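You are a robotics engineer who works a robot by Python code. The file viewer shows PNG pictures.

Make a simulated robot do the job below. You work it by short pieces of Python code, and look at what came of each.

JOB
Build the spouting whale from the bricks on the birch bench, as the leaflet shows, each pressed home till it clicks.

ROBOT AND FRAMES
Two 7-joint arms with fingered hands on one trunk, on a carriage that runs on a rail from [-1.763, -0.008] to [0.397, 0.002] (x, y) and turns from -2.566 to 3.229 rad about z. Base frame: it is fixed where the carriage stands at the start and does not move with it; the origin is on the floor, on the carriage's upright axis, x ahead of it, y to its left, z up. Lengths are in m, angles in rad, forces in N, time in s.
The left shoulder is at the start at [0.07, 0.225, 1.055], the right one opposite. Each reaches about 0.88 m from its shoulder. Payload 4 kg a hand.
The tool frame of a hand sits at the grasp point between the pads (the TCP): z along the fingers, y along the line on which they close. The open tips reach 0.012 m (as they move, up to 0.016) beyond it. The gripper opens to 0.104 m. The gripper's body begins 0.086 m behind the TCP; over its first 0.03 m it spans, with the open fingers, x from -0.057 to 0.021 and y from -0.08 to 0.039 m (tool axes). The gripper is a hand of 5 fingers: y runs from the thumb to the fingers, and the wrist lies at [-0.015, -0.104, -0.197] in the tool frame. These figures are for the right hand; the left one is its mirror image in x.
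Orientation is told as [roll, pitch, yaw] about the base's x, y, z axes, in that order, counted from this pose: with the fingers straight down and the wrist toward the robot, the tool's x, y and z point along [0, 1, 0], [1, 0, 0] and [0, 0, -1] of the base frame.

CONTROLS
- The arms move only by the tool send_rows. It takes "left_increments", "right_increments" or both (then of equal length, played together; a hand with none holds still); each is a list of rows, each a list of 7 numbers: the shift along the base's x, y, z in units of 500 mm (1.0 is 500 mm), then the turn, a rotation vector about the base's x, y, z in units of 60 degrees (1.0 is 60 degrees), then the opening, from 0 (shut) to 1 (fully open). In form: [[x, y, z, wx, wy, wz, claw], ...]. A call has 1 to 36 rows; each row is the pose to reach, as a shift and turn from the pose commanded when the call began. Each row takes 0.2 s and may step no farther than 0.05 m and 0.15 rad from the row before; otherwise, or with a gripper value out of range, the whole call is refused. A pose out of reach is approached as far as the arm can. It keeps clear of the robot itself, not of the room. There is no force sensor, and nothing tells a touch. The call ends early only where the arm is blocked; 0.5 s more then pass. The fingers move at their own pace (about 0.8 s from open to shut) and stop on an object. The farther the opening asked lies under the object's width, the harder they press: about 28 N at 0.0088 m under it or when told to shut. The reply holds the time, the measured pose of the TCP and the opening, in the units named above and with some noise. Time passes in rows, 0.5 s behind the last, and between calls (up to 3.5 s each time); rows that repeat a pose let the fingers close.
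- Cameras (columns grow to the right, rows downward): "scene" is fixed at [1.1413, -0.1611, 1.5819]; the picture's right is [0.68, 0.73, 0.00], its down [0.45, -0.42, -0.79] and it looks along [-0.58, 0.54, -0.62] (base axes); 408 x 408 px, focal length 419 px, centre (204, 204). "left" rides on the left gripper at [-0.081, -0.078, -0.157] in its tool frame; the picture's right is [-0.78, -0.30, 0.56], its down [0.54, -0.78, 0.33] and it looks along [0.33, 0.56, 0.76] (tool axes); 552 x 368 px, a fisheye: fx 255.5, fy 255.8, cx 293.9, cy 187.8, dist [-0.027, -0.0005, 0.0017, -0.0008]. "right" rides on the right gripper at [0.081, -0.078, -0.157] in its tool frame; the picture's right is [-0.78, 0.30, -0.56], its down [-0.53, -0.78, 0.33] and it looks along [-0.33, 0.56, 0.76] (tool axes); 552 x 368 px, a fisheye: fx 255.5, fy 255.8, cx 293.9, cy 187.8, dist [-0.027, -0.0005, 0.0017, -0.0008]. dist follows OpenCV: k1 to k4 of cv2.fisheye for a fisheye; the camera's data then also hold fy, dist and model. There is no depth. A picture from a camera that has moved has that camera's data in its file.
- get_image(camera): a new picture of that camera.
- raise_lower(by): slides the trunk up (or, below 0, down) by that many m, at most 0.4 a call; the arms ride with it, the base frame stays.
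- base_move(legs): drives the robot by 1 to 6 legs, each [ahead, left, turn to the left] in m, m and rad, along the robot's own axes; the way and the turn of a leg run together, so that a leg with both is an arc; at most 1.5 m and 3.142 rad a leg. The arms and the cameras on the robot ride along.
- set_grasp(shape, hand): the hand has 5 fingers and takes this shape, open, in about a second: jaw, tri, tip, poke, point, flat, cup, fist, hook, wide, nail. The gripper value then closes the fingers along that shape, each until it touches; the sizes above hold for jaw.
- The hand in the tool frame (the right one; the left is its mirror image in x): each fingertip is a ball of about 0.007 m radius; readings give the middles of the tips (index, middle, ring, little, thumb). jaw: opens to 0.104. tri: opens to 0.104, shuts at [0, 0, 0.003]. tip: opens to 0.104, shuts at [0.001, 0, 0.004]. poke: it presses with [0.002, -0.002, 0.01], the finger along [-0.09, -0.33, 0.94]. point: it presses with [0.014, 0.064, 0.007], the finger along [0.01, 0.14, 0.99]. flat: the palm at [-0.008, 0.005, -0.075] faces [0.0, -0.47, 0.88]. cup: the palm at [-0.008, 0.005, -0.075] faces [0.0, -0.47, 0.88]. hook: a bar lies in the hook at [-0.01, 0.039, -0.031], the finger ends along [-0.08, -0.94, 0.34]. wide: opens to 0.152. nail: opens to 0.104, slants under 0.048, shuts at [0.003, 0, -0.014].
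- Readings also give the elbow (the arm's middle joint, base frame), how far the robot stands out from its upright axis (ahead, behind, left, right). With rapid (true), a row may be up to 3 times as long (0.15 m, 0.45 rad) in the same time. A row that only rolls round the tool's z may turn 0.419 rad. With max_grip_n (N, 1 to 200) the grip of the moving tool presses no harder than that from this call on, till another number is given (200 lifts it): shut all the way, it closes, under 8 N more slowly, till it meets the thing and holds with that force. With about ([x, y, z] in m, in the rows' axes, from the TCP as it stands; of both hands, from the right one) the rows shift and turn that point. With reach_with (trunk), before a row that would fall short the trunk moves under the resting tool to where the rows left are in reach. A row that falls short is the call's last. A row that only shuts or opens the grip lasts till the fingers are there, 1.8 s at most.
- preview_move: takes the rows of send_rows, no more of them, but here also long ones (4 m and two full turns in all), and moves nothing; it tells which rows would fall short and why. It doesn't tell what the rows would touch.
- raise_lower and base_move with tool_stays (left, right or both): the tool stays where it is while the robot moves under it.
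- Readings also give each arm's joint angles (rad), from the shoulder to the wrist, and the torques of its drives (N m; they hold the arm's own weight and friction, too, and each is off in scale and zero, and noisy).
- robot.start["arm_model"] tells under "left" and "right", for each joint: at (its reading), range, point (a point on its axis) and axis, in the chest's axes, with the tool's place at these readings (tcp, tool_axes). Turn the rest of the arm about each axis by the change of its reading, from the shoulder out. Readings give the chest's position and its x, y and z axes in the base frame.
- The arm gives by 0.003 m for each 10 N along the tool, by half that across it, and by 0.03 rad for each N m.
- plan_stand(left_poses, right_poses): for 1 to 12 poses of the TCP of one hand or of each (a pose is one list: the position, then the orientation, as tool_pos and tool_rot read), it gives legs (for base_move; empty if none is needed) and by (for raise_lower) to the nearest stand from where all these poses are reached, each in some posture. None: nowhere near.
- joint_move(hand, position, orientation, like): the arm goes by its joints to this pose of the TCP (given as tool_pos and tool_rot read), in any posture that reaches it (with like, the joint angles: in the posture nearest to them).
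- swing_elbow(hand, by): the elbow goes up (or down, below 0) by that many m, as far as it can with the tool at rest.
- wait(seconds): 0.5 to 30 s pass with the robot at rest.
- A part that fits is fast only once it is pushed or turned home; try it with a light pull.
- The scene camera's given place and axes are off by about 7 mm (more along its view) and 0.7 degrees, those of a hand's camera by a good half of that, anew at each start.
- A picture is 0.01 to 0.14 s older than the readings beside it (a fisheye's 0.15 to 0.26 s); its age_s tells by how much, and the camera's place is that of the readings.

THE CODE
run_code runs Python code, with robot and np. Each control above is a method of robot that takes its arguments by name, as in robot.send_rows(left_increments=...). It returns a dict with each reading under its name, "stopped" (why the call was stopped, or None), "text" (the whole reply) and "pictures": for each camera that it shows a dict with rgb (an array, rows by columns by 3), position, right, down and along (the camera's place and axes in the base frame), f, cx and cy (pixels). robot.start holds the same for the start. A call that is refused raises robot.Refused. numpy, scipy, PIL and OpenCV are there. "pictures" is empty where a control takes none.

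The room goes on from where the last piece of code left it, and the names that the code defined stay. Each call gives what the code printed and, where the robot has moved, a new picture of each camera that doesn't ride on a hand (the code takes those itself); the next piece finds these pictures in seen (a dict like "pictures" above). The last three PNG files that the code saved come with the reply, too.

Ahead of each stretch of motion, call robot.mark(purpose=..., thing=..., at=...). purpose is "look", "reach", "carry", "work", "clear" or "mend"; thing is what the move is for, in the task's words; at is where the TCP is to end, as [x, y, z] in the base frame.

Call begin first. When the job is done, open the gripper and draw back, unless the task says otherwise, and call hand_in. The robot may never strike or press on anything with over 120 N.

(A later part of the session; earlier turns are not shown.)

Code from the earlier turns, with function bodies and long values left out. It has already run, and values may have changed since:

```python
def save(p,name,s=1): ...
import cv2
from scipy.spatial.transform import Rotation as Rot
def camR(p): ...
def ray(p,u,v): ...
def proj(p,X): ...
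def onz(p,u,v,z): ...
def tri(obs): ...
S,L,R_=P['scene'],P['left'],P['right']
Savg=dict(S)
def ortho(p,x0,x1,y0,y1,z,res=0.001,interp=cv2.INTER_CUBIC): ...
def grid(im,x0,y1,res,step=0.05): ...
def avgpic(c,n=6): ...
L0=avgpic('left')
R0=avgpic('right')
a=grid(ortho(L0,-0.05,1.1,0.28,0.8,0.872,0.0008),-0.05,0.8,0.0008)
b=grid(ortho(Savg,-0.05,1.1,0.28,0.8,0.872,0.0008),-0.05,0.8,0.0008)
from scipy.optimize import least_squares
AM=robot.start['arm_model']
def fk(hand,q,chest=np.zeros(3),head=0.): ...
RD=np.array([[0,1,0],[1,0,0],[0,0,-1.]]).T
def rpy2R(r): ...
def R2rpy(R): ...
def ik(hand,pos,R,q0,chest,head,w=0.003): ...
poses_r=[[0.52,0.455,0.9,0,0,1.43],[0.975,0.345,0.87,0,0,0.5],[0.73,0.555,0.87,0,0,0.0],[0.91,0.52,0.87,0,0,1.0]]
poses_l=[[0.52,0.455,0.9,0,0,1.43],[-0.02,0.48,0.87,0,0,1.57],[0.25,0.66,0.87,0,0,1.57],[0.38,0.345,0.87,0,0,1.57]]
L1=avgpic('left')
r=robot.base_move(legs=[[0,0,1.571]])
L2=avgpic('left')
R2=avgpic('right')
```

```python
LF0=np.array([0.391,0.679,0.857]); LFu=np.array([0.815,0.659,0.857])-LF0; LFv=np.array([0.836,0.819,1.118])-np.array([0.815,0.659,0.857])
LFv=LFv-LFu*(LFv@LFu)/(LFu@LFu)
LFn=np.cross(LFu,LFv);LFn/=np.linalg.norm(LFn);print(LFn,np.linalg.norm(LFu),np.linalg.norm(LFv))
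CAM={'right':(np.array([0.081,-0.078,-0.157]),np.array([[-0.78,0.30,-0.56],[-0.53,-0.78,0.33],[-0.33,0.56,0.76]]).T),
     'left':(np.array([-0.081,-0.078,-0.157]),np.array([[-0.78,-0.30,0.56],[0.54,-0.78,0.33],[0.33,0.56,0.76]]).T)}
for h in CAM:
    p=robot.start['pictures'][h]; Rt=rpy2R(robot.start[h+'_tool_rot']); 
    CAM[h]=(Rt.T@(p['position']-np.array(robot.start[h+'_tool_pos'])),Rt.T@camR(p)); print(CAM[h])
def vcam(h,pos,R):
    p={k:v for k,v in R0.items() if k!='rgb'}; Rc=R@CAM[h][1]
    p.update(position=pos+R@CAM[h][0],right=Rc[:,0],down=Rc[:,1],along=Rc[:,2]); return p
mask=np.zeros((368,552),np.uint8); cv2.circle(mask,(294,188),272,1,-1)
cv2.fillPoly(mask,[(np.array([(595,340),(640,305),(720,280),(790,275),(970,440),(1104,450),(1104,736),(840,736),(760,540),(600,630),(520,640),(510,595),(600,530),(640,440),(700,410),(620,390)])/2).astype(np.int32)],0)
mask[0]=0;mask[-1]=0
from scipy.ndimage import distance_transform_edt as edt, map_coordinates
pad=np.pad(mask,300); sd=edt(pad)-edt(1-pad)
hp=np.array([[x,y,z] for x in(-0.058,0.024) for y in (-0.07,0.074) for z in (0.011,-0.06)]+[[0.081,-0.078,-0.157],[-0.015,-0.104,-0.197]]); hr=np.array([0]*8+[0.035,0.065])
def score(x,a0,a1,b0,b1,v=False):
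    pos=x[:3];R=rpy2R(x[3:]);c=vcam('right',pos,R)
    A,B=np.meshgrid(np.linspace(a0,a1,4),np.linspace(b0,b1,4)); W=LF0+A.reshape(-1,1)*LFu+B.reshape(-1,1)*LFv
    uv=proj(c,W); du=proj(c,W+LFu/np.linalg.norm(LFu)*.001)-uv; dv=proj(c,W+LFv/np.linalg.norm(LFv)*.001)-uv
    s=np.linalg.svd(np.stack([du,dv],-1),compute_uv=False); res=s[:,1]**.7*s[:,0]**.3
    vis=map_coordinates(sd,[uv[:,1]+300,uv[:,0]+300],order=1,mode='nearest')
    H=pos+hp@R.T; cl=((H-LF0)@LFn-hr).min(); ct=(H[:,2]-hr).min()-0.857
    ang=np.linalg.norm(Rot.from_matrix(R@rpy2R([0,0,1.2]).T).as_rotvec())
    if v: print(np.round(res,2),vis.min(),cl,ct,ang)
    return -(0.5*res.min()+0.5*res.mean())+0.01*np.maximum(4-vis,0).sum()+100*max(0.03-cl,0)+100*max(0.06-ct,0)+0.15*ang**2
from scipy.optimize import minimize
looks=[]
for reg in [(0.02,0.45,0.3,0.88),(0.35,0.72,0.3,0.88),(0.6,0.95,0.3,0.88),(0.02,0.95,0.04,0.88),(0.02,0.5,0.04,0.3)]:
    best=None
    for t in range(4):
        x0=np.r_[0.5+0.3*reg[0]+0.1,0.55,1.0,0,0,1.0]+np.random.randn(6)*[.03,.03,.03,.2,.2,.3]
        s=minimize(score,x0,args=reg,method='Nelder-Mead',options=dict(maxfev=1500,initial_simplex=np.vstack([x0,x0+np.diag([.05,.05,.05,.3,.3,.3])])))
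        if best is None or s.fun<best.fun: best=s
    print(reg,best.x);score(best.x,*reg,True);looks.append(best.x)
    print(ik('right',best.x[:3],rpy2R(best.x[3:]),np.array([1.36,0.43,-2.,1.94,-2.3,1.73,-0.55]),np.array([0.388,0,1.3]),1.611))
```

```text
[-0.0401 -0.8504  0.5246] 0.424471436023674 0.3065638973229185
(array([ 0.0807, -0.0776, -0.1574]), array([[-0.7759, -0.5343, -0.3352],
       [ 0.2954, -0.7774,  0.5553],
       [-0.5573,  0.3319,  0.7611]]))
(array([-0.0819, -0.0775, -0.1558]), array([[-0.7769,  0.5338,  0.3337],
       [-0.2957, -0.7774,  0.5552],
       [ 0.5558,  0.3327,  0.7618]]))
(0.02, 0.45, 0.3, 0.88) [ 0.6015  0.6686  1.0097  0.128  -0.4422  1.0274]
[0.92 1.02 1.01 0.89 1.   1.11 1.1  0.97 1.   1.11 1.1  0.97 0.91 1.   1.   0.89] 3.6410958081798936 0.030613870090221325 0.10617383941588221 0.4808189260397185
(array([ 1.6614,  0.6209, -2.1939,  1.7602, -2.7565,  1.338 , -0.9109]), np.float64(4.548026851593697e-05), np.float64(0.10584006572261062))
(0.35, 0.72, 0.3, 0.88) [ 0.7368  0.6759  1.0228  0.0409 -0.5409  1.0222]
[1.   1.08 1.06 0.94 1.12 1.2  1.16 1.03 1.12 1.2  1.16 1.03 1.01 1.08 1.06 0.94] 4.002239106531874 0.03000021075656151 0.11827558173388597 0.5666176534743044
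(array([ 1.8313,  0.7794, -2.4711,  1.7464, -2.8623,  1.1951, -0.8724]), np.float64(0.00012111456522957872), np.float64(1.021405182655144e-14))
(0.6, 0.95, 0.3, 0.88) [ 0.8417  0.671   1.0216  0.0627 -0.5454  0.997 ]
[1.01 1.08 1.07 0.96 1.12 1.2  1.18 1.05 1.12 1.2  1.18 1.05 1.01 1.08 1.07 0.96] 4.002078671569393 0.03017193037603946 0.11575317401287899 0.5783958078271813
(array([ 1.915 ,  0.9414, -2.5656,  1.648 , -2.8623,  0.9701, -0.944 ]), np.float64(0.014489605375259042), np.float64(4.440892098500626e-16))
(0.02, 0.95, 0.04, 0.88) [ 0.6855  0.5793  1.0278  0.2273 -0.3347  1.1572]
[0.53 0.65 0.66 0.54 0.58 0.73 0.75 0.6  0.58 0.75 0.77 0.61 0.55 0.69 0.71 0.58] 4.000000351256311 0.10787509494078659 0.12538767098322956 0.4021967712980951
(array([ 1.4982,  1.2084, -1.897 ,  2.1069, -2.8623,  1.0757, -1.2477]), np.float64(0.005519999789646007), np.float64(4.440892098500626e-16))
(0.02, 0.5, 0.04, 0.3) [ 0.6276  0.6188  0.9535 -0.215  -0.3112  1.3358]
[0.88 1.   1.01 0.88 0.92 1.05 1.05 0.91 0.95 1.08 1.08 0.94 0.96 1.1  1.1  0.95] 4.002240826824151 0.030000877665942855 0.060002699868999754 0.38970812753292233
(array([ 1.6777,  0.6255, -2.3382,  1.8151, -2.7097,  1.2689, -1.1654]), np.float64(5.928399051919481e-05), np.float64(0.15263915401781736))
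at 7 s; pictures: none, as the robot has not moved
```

```python
print([robot.get_image(camera='right')['pictures']['right']['position'] for i in range(4)])
robot.mark(purpose="reach",thing="bricks on the birch bench",at=[0.354,0.492,1.186])
r=robot.raise_lower(by=0.26,tool_stays='both'); print(r['text'])
ST=r
CMD={h:[np.array(r[h+'_tool_pos']),rpy2R(r[h+'_tool_rot']),1.0] for h in ['left','right']}
def meas(h): return np.array(ST[h+'_tool_pos']),rpy2R(ST[h+'_tool_rot'])
from scipy.ndimage import gaussian_filter1d
def path(h,wps,v=0.04,w=0.12,smooth=0.0,ease=True):
    # wps: list of (pos,R,claw[,v]) ; returns list of poses
    pts=[tuple(CMD[h])]+[(np.array(x[0],float),x[1],x[2]) for x in wps]
    dense=[pts[0]]; K=20
    for i,(a,b) in enumerate(zip(pts[:-1],pts[1:])):
        vv=wps[i][3] if len(wps[i])>3 else v
        rv=Rot.from_matrix(b[1]@a[1].T).as_rotvec()
        n=max(np.linalg.norm(b[0]-a[0])/vv,np.linalg.norm(rv)/w,abs(b[2]-a[2])/0.35,0.3)
        m=int(np.ceil(n*K))
        for k in range(1,m+1):
            s=k/m; dense.append((a[0]+s*(b[0]-a[0]),Rot.from_rotvec(rv*s).as_matrix()@a[1],a[2]+s*(b[2]-a[2])))
    Pp=np.array([d[0] for d in dense]); Q=Rot.from_matrix([d[1] for d in dense]).as_quat(); C=np.array([d[2] for d in dense])
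    for i in range(1,len(Q)):
        if Q[i]@Q[i-1]<0: Q[i]*=-1
    A=np.c_[Pp,Q,C]
    if smooth>0:
        pd=int(2*smooth*K); A=np.vstack([np.repeat(A[:1],pd,0),A,np.repeat(A[-1:],pd,0)])
        ker=np.hanning(2*pd+1);ker/=ker.sum()
        A=np.stack([np.convolve(np.pad(A[:,j],pd,mode='edge'),ker,'valid') for j in range(8)],1)
        cut=int(pd*0.45); last=A[-1].copy(); A=A[cut:len(A)-cut]; A[-1]=last
    n=max(1,int(np.ceil((len(A)-1)/K))); idx=np.round(np.linspace(0,len(A)-1,n+1)).astype(int)[1:]
    return [(A[i,:3],Rot.from_quat(A[i,3:7]).as_matrix(),float(np.clip(A[i,7],0,1))) for i in idx]
def rows(h,poses):
    p0,R0_,_=CMD[h]
    return [[float(x) for x in np.r_[(p-p0)/0.5,Rot.from_matrix(R@R0_.T).as_rotvec()/(np.pi/3),c]] for p,R,c in poses]
def show(r,hs):
    for h in hs:
        p,R=np.array(r[h+'_tool_pos']),rpy2R(r[h+'_tool_rot'])
        print(h,'t',r['time_s'],'pos',p,'err mm',np.round((p-CMD[h][0])*1000,1),'rot err mrad',np.round(Rot.from_matrix(R@CMD[h][1].T).as_rotvec()*1000),'w',r[h+'_gripper_width'],'q',np.round(r[h+'_joint angles'],2),'elb',np.round(r[h+'_elbow'],2))
    if r['stopped']: print('STOPPED',r['stopped'],r['text'])
def play(pl,quiet=False,**kw):
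    global ST
    n=max(len(v) for v in pl.values())
    pl={h:v+[v[-1]]*(n-len(v)) for h,v in pl.items()}
    for i in range(0,n,36):
        r=robot.send_rows(**{h+'_increments':rows(h,v[i:i+36]) for h,v in pl.items()},**kw); ST=r
        for h,v in pl.items(): CMD[h]=list(v[i:i+36][-1])
        if r['stopped']: break
    if not quiet or r['stopped']: show(r,pl.keys())
    return r
def prev(pl):
    for h,v in pl.items(): print(h,len(v),robot.preview_move(**{h+'_increments':rows(h,v[:36])})['text'])
lk=[(np.array([0.60,0.66,1.012]),rpy2R([0.11,-0.44,1.03]),1.0),(np.array([0.72,0.665,1.02]),rpy2R([0.06,-0.5,1.0]),1.0),(np.array([0.83,0.662,1.02]),rpy2R([0.06,-0.5,0.97]),1.0)]
prev({'right':path('right',lk)})
```

```text
[array([0.2757, 0.4126, 1.3431]), array([0.2757, 0.4126, 1.3431]), array([0.2757, 0.4126, 1.3431]), array([0.2757, 0.4126, 1.3431])]
time_s: 11.0
left_tool_pos: [-0.0986, 0.3129, 1.142]
left_tool_rot: [-0.001, 0.0, 1.609]
left_gripper_width: 0.1037
left_shape: jaw
left_fingertips: [[-0.0056, 0.0583, 0.0031], [0.0115, 0.0588, 0.0044], [0.0274, 0.06, 0.0006], [0.0431, 0.0571, -0.0189], [0.0, -0.0585, 0.0023]]
left_joint angles: [-0.379, 0.843, 1.052, 2.29, 1.244, -1.737, 0.058]
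left_joint torques: [2.52, 11.93, 5.15, 2.56, 0.04, 0.66, 0.15]
left_elbow: [-0.1024, -0.0163, 1.11]
right_tool_pos: [0.3557, 0.4921, 1.1849]
right_tool_rot: [-0.001, 0.001, 1.609]
right_gripper_width: 0.1037
right_shape: jaw
right_fingertips: [[0.0058, 0.0579, 0.0037], [-0.011, 0.0586, 0.004], [-0.0286, 0.0591, 0.0012], [-0.0427, 0.0573, -0.0195], [0.0006, -0.0596, 0.0024]]
right_joint angles: [1.784, 0.34, -1.567, 1.981, -2.0, 1.602, -1.51]
right_joint torques: [16.35, 2.16, 6.7, -1.8, -0.66, -0.07, -0.01]
right_elbow: [0.6952, 0.4029, 1.3778]
trunk travel left (down, up): [-0.81, 0.13]
robot x, y, heading: [0.3876, -0.0011, 1.609]
stands out: [0.568, 0.228, 2.375, 0.375]
chest position: [0.3893, 0.0018, 1.3123]
chest axes: [[-0.0387, 0.9992, 0.0001], [-0.9992, -0.0387, 0.0], [0.0, -0.0001, 1.0]]
right 15 right hand would fall short: row 15 (row 15: joint 3, 5 at its end (1 is at the shoulder); short by 0.04 m and 0.017 rad; another posture of the arm reaches the last pose; with reach_with the robot looks for a place from which the rows are in reach)
right fingertips at the last pose, as now bent (base frame): [[0.852, 0.709, 1.047], [0.867, 0.701, 1.045], [0.881, 0.69, 1.048], [0.888, 0.673, 1.063], [0.799, 0.621, 0.991]]
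at 11 s; pictures: scene
```

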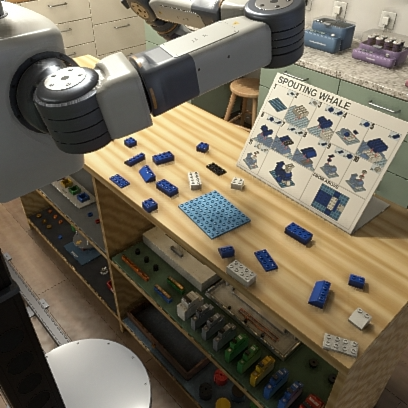

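```python
robot.mark(purpose="look",thing="leaflet",at=list(lk[0][0]))
play({'right':path('right',lk[:1],smooth=1)})
K1=avgpic('right',16)
def leafview(p,res=0.0003,a=(0,1),b=(0,1)):
    A,B=np.meshgrid(np.arange(a[0],a[1],res/np.linalg.norm(LFu)),np.arange(b[1],b[0],-res/np.linalg.norm(LFv)))
    uv=proj(p,LF0+A[...,None]*LFu+B[...,None]*LFv).astype(np.float32)
    return cv2.remap(p['rgb'],uv[...,0],uv[...,1],cv2.INTER_LANCZOS4)
save(K1,'k.png',2); save(leafview(K1,0.00022,a=(-0.02,0.65),b=(-0.02,0.95)),'leaf.png')
```

```text
right t 14.1 pos [0.5986 0.6589 1.0143] err mm [-1.4 -1.1  2.3] rot err mrad [1. 4. 2.] w 0.1037 q [ 1.46  0.69 -1.95  1.77 -2.87  1.42 -1.06] elb [0.8  0.36 1.28]
at 14 s; pictures: scene, k.png, leaf.png
```

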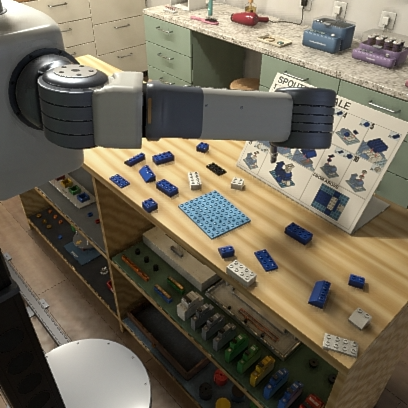

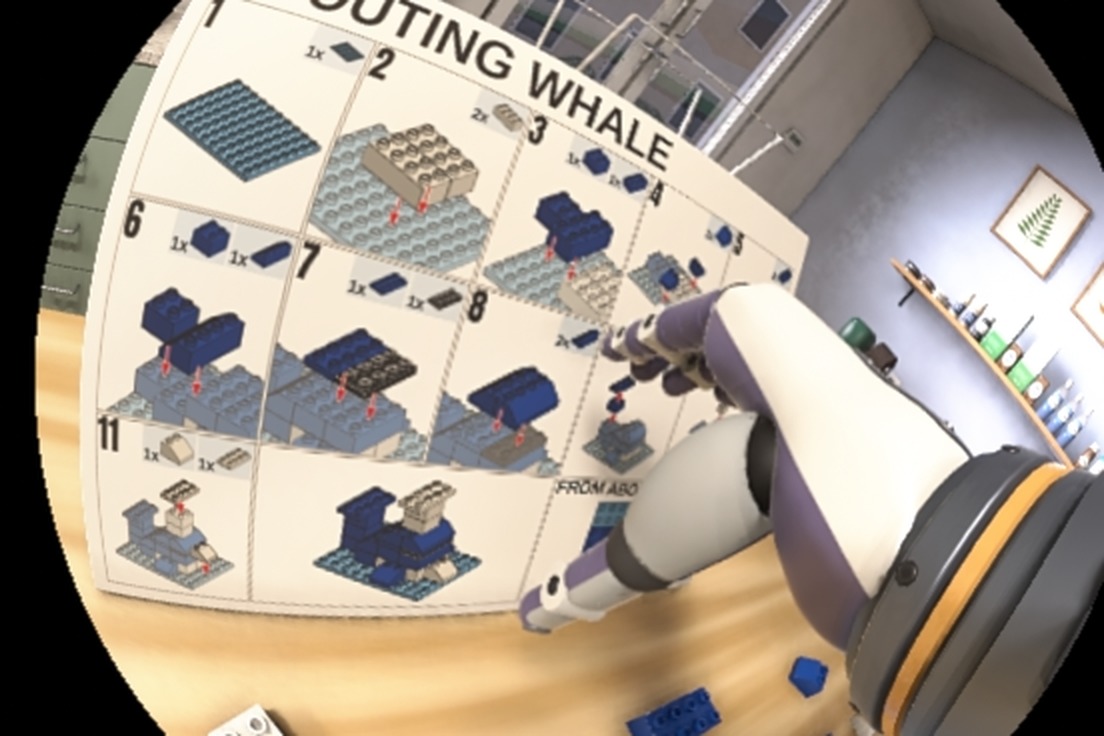

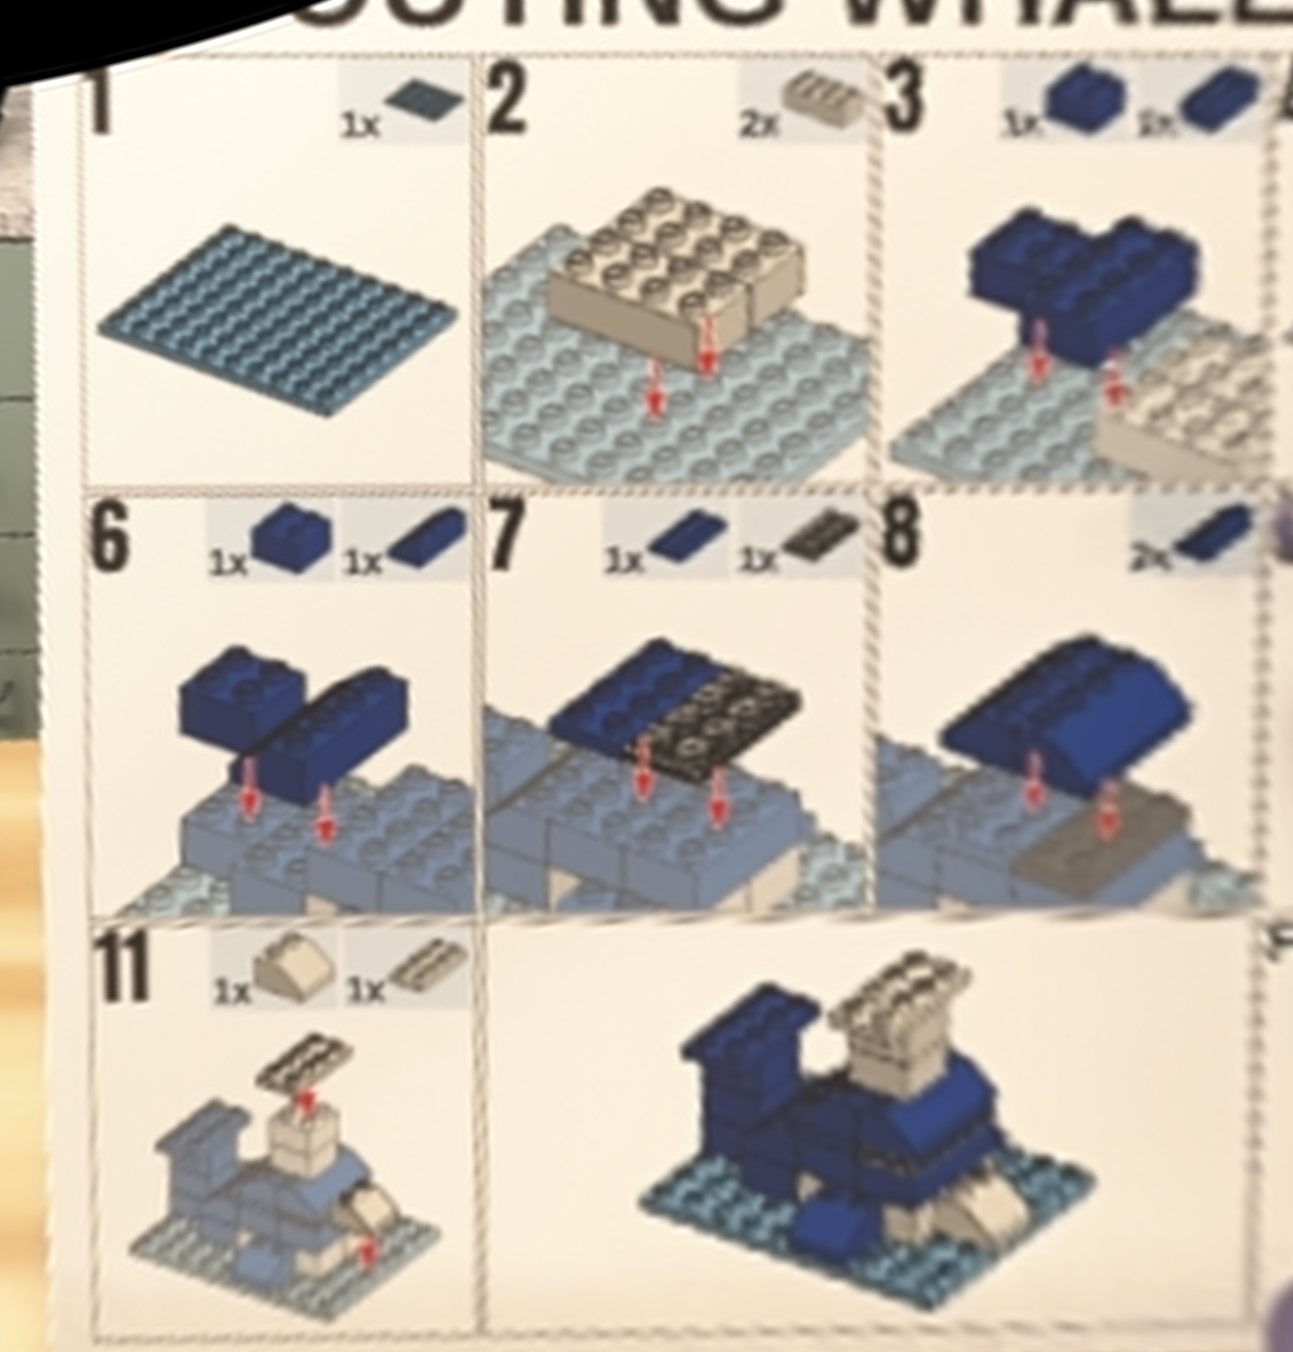

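```python
for x in [[0.80,0.65,1.0,0.15,-0.35,1.05],[0.80,0.655,1.01,0.2,-0.4,0.95],[0.79,0.66,1.01,0.15,-0.44,0.9],[0.80,0.655,1.0,0.2,-0.35,0.85]]:
    x=np.array(x);score(x,0.58,0.95,0.08,0.86,True)
    prev({'right':path('right',[(x[:3],rpy2R(x[3:]),1.0)],smooth=1)})
```

```text
[0.8  0.82 0.8  0.73 0.98 1.04 0.99 0.89 1.06 1.11 1.07 0.96 0.96 1.01 0.99 0.89] 7.672900418927327 0.02857190143729603 0.10063815318312941 0.3989034750083211
right 8 right hand would fall short: row 6, 7, 8 (row 6: joint 3, 5 at its end (1 is at the shoulder); short by 0.017 m and 0.0 rad; another posture of the arm reaches the last pose; with reach_with the robot looks for a place from which the rows are in reach)
right fingertips at the last pose, as now bent (base frame): [[0.82, 0.702, 1.019], [0.835, 0.695, 1.016], [0.85, 0.686, 1.017], [0.862, 0.671, 1.032], [0.771, 0.603, 0.979]]
[0.78 0.81 0.78 0.71 0.98 1.03 0.98 0.87 1.07 1.12 1.07 0.94 0.99 1.03 1.01 0.89] 29.782248980803807 0.03418136264904121 0.10519778284286518 0.49084710782479063
right 8 right hand would fall short: row 6, 7, 8 (row 6: joint 3, 5 at its end (1 is at the shoulder); short by 0.009 m and 0.017 rad; another posture of the arm reaches the last pose; with reach_with the robot looks for a place from which the rows are in reach)
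right fingertips at the last pose, as now bent (base frame): [[0.824, 0.704, 1.032], [0.839, 0.696, 1.028], [0.853, 0.686, 1.029], [0.864, 0.669, 1.043], [0.767, 0.612, 0.986]]
[0.83 0.83 0.77 0.68 1.07 1.08 0.98 0.84 1.18 1.18 1.07 0.91 1.07 1.09 1.01 0.86] 26.06706473132067 0.03245213272131841 0.1055018672585788 0.5332156597485505
right 7 every row is in reach
right fingertips at the last pose, as now bent (base frame): [[0.816, 0.707, 1.034], [0.831, 0.698, 1.031], [0.844, 0.687, 1.032], [0.852, 0.669, 1.047], [0.755, 0.62, 0.984]]
[0.8  0.82 0.78 0.7  1.03 1.08 1.   0.88 1.15 1.2  1.13 0.98 1.06 1.11 1.07 0.93] 11.35290606052657 0.02808466196352897 0.09804580388088813 0.5083721954965166
right 8 every row is in reach
right fingertips at the last pose, as now bent (base frame): [[0.83, 0.701, 1.019], [0.843, 0.692, 1.016], [0.856, 0.681, 1.016], [0.866, 0.663, 1.03], [0.762, 0.615, 0.979]]
at 14 s; pictures: scene
```

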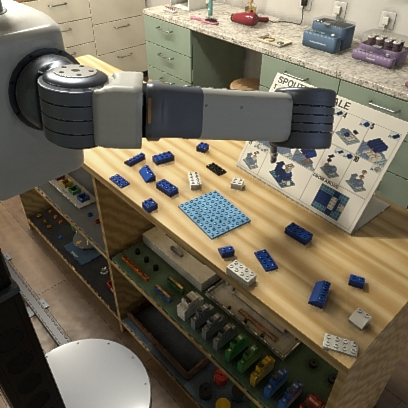

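```python
x=np.array([0.80,0.653,1.003,0.19,-0.37,0.86])
robot.mark(purpose="look",thing="leaflet",at=list(x[:3]))
play({'right':path('right',[(x[:3],rpy2R(x[3:]),1.0)],smooth=1)})
K2=avgpic('right',16)
save(K2,'k.png',2); save(leafview(K2,0.00022,a=(0.35,1.02),b=(-0.02,0.95)),'leaf.png')
```

```text
right t 16.1 pos [0.799  0.6539 1.0035] err mm [-1.   0.9  0.5] rot err mrad [-1.  1.  2.] w 0.1037 q [ 1.61  1.07 -2.14  1.72 -2.85  1.05 -1.02] elb [0.89 0.27 1.31]
at 16 s; pictures: scene, k.png, leaf.png
```

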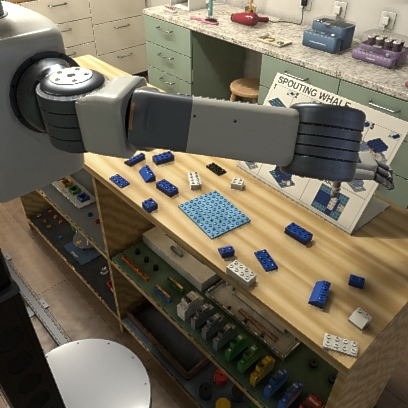

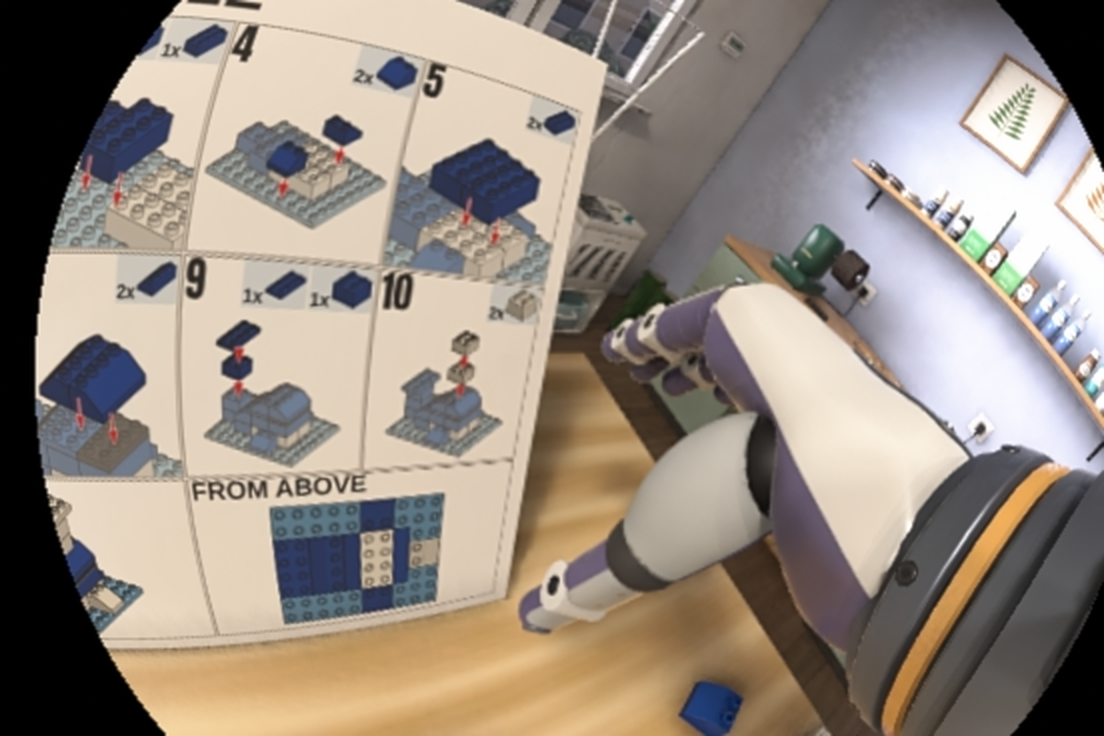

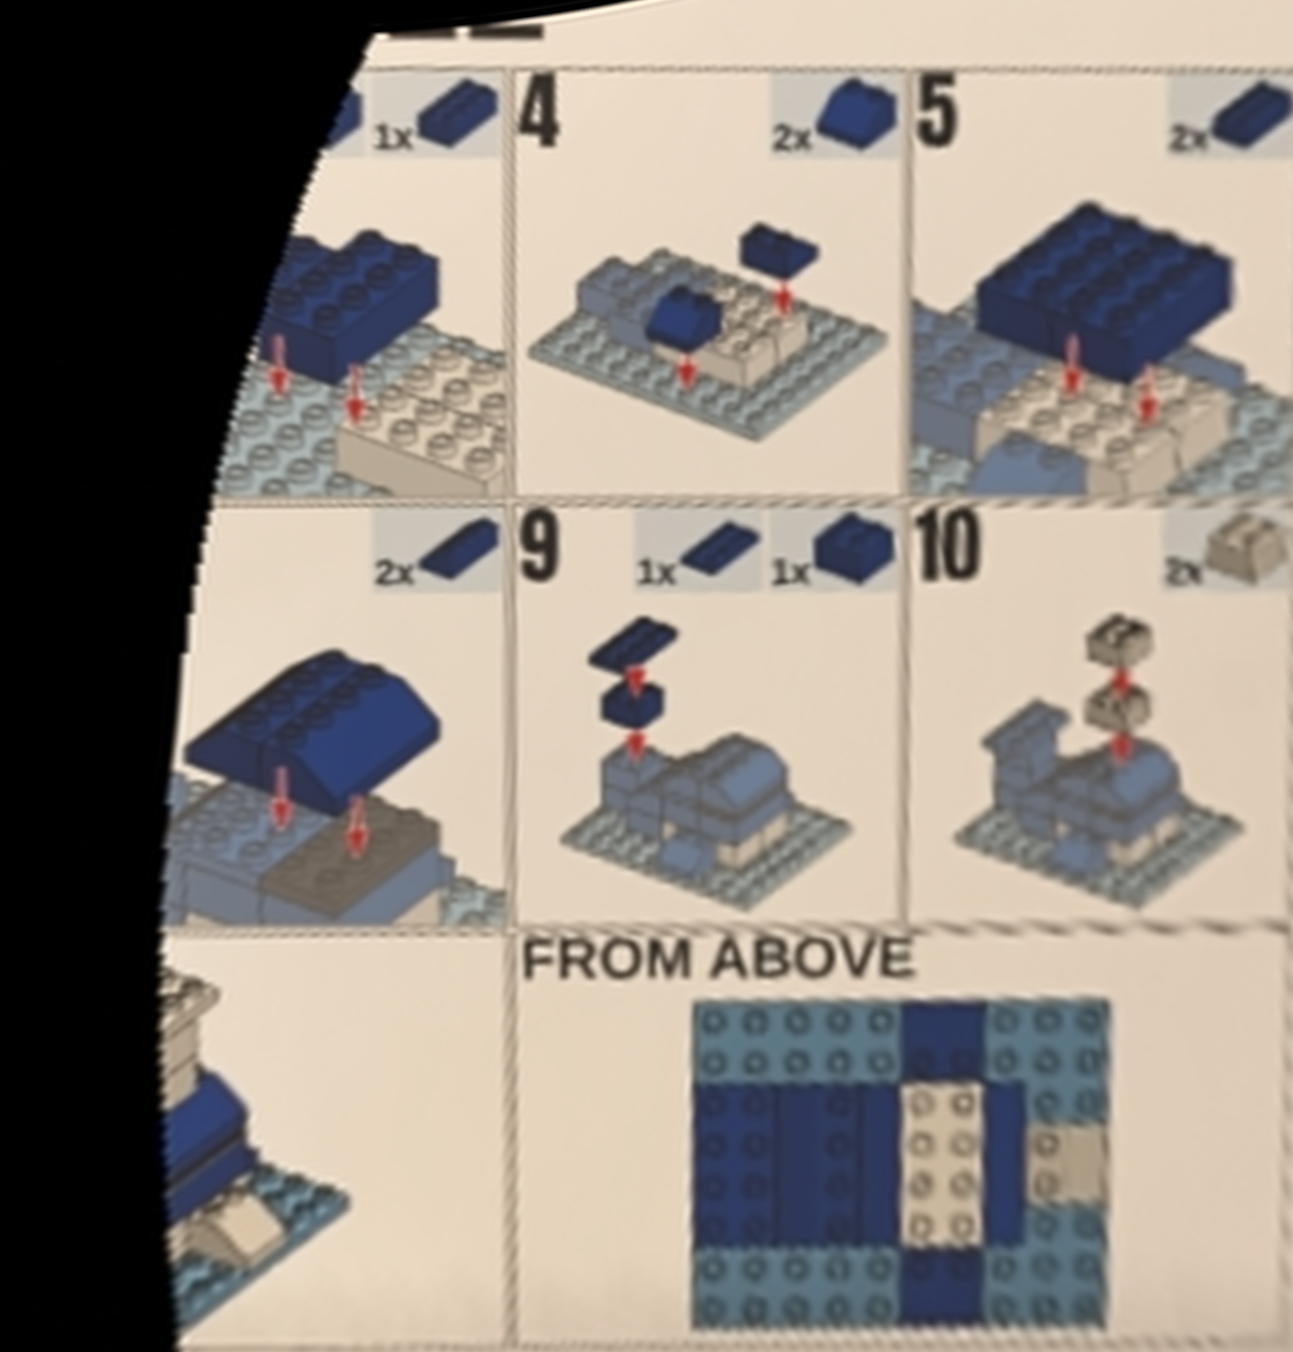

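```python
DIM=dict(p=0.016,hb=0.0192,hp=0.0064,hs=0.0034,rs=0.0048,gap=0.0002,lip=0.0034,hbase=0.0064,zt=0.857)
KIND={'b24':(4,2,'hb',0),'b22':(2,2,'hb',0),'p24':(4,2,'hp',0),'s24':(4,2,'hb',1),'s22':(2,2,'hb',1),'base':(10,8,'hbase',0)}
def geom(kind,D=None):
    D=D or DIM; nx,ny,hk,sl=KIND[kind]; a=nx*D['p']/2-D['gap']; b=ny*D['p']/2-D['gap']; h=D[hk]
    prof=[(-b,0),(b,0),(b,h),(0,h),(-b,D['lip'])] if sl else [(-b,0),(b,0),(b,h),(-b,h)]
    n=len(prof); V=np.array([[s*a,y,z] for s in(-1,1) for y,z in prof])
    E=[(i,(i+1)%n) for i in range(n)]+[(n+i,n+(i+1)%n) for i in range(n)]+[(i,n+i) for i in range(n)]
    PL=[[-1,0,0,a],[1,0,0,a]]
    for i in range(n):
        d=np.subtract(prof[(i+1)%n],prof[i]); nn=np.array([d[1],-d[0]])/np.linalg.norm(d); PL.append([0,nn[0],nn[1],nn@prof[i]])
    st=np.array([[(i-(nx-1)/2)*D['p'],(j-(ny-1)/2)*D['p'],h] for i in range(nx) for j in range(ny) if not(sl and j==0)])
    return V,E,np.array(PL,float),st
def Rz(a): return np.array([[np.cos(a),-np.sin(a),0],[np.sin(a),np.cos(a),0],[0,0,1.]])
OBJ={}
for n,k,x,y,a in [('w22a','b22',-0.01,0.478,0.4),('b22a','b22',0.065,0.50,0.1),('s24a','s24',0.158,0.452,-1.48),('b24a','b24',0.214,0.525,1.42),('s24b','s24',0.254,0.43,-0.28),('b24b','b24',0.35,0.43,0),('bp_a','p24',0.222,0.353,0),('b22b','b22',0.381,0.346,0),('b22c','b22',0.25,0.665,0.15),('kp','p24',0.362,0.607,0),('w24a','b24',0.375,0.515,-0.65),('w22b','b22',0.468,0.598,0.65),('b24c','b24',0.725,0.555,0),('bp_b','p24',0.72,0.425,-0.35),('s22a','s22',0.64,0.378,-1.95),('w24b','b24',0.718,0.348,0),('s24c','s24',0.87,0.43,-1.3),('s22b','s22',0.905,0.525,3.55),('ws','s22',0.965,0.435,0),('wp','p24',0.965,0.36,0.5),('base','base',0.517,0.456,-0.14)]:
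    OBJ[n]=dict(kind=k,R=Rz(a),t=np.array([x,y,DIM['zt']]))
def occluded(C,X,objs,eps=0.0003):
    occ=np.zeros(len(X),bool)
    for o in objs.values():
        V,E,PL,st=geom(o['kind']); c=(C-o['t'])@o['R']; x=(X-o['t'])@o['R']; d=x-c
        den=d@PL[:,:3].T; num=(PL[:,3]-eps)-PL[:,:3]@c
        with np.errstate(divide='ignore',invalid='ignore'): t=num/den
        t0=np.where(den<0,t,-np.inf).max(1); t1=np.where(den>0,t,np.inf).min(1)
        occ|=(t0<t1)&(t0<1)&(t1>0)
    return occ
def studocc(C,X,objs,m=0.0006):
    occ=np.zeros(len(X),bool)
    for o in objs.values():
        V,E,PL,st=geom(o['kind']); c=(C-o['t'])@o['R']; x=(X-o['t'])@o['R']; d=x-c
        for zz in (0.5,1.0):
            t=(st[0,2]+zz*DIM['hs']-c[2])/d[:,2]; q=c[:2]+t[:,None]*d[:,:2]
            occ|=(np.linalg.norm(q[:,None]-st[None,:,:2],axis=2).min(1)<DIM['rs']+m)&(t<0.999)&(t>0)
    return occ
def edgepts(kind,step=0.002):
    V,E,PL,st=geom(kind); out=[]
    for e,(i,j) in enumerate(E):
        l=np.linalg.norm(V[i]-V[j]); n=max(int(l/step),1)
        for s in (np.arange(n)+.5)/n:
            if min(s,1-s)*l>0.0012: out.append((i,j,s,e))
    return np.array(out)
def lpts(kind,ep,D=None):
    V=geom(kind,D)[0]; i=ep[:,0].astype(int); j=ep[:,1].astype(int)
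    return V[i]+(V[j]-V[i])*ep[:,2:3],V[j]-V[i]
def overlay(p,objs,names=None,box=None,s=4,studs=True,col=(255,0,0),pad=12,gam=1.0,pts=None):
    names=names or list(objs)
    if box is None:
        uv=np.vstack([proj(p,geom(objs[n]['kind'])[0]@objs[n]['R'].T+objs[n]['t']) for n in names])
        box=[max(0,int(uv[:,0].min()-pad)),max(0,int(uv[:,1].min()-pad)),min(p['rgb'].shape[1],int(uv[:,0].max()+pad)),min(p['rgb'].shape[0],int(uv[:,1].max()+pad))]
    im=cv2.resize(p['rgb'][box[1]:box[3],box[0]:box[2]],None,fx=s,fy=s,interpolation=cv2.INTER_CUBIC)
    if gam!=1: im=(255*(im/255.)**gam).astype(np.uint8)
    for n in names:
        o=objs[n]; X=lpts(o['kind'],edgepts(o['kind'],0.001))[0]
        if studs:
            a=np.linspace(0,2*np.pi,16,endpoint=False); ring=np.c_[np.cos(a)*DIM['rs'],np.sin(a)*DIM['rs'],np.full(16,DIM['hs'])]
            X=np.vstack([X,(geom(o['kind'])[3][:,None]+ring[None]).reshape(-1,3)])
        X=X@o['R'].T+o['t']; X=X[~occluded(p['position'],X,objs)]
        for u,v in (proj(p,X)-box[:2]+0.5)*s-0.5:
            if 0<=u<im.shape[1]-1 and 0<=v<im.shape[0]-1: cv2.circle(im,(int(round(u)),int(round(v))),0 if s<6 else 1,col,-1)
    if pts is not None:
        for u,v in (np.array(pts)-box[:2]+0.5)*s-0.5: cv2.circle(im,(int(round(u)),int(round(v))),1,(0,255,0),-1)
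    return im
save(overlay(L0,OBJ,box=[260,30,510,368],studs=False),'a.png'); save(overlay(R2,OBJ,box=[30,140,400,368],studs=False),'b.png'); save(overlay(L1,OBJ,box=[290,90,500,368],studs=False),'c.png')
```

```text
at 16 s; pictures: a.png, b.png, c.png
```

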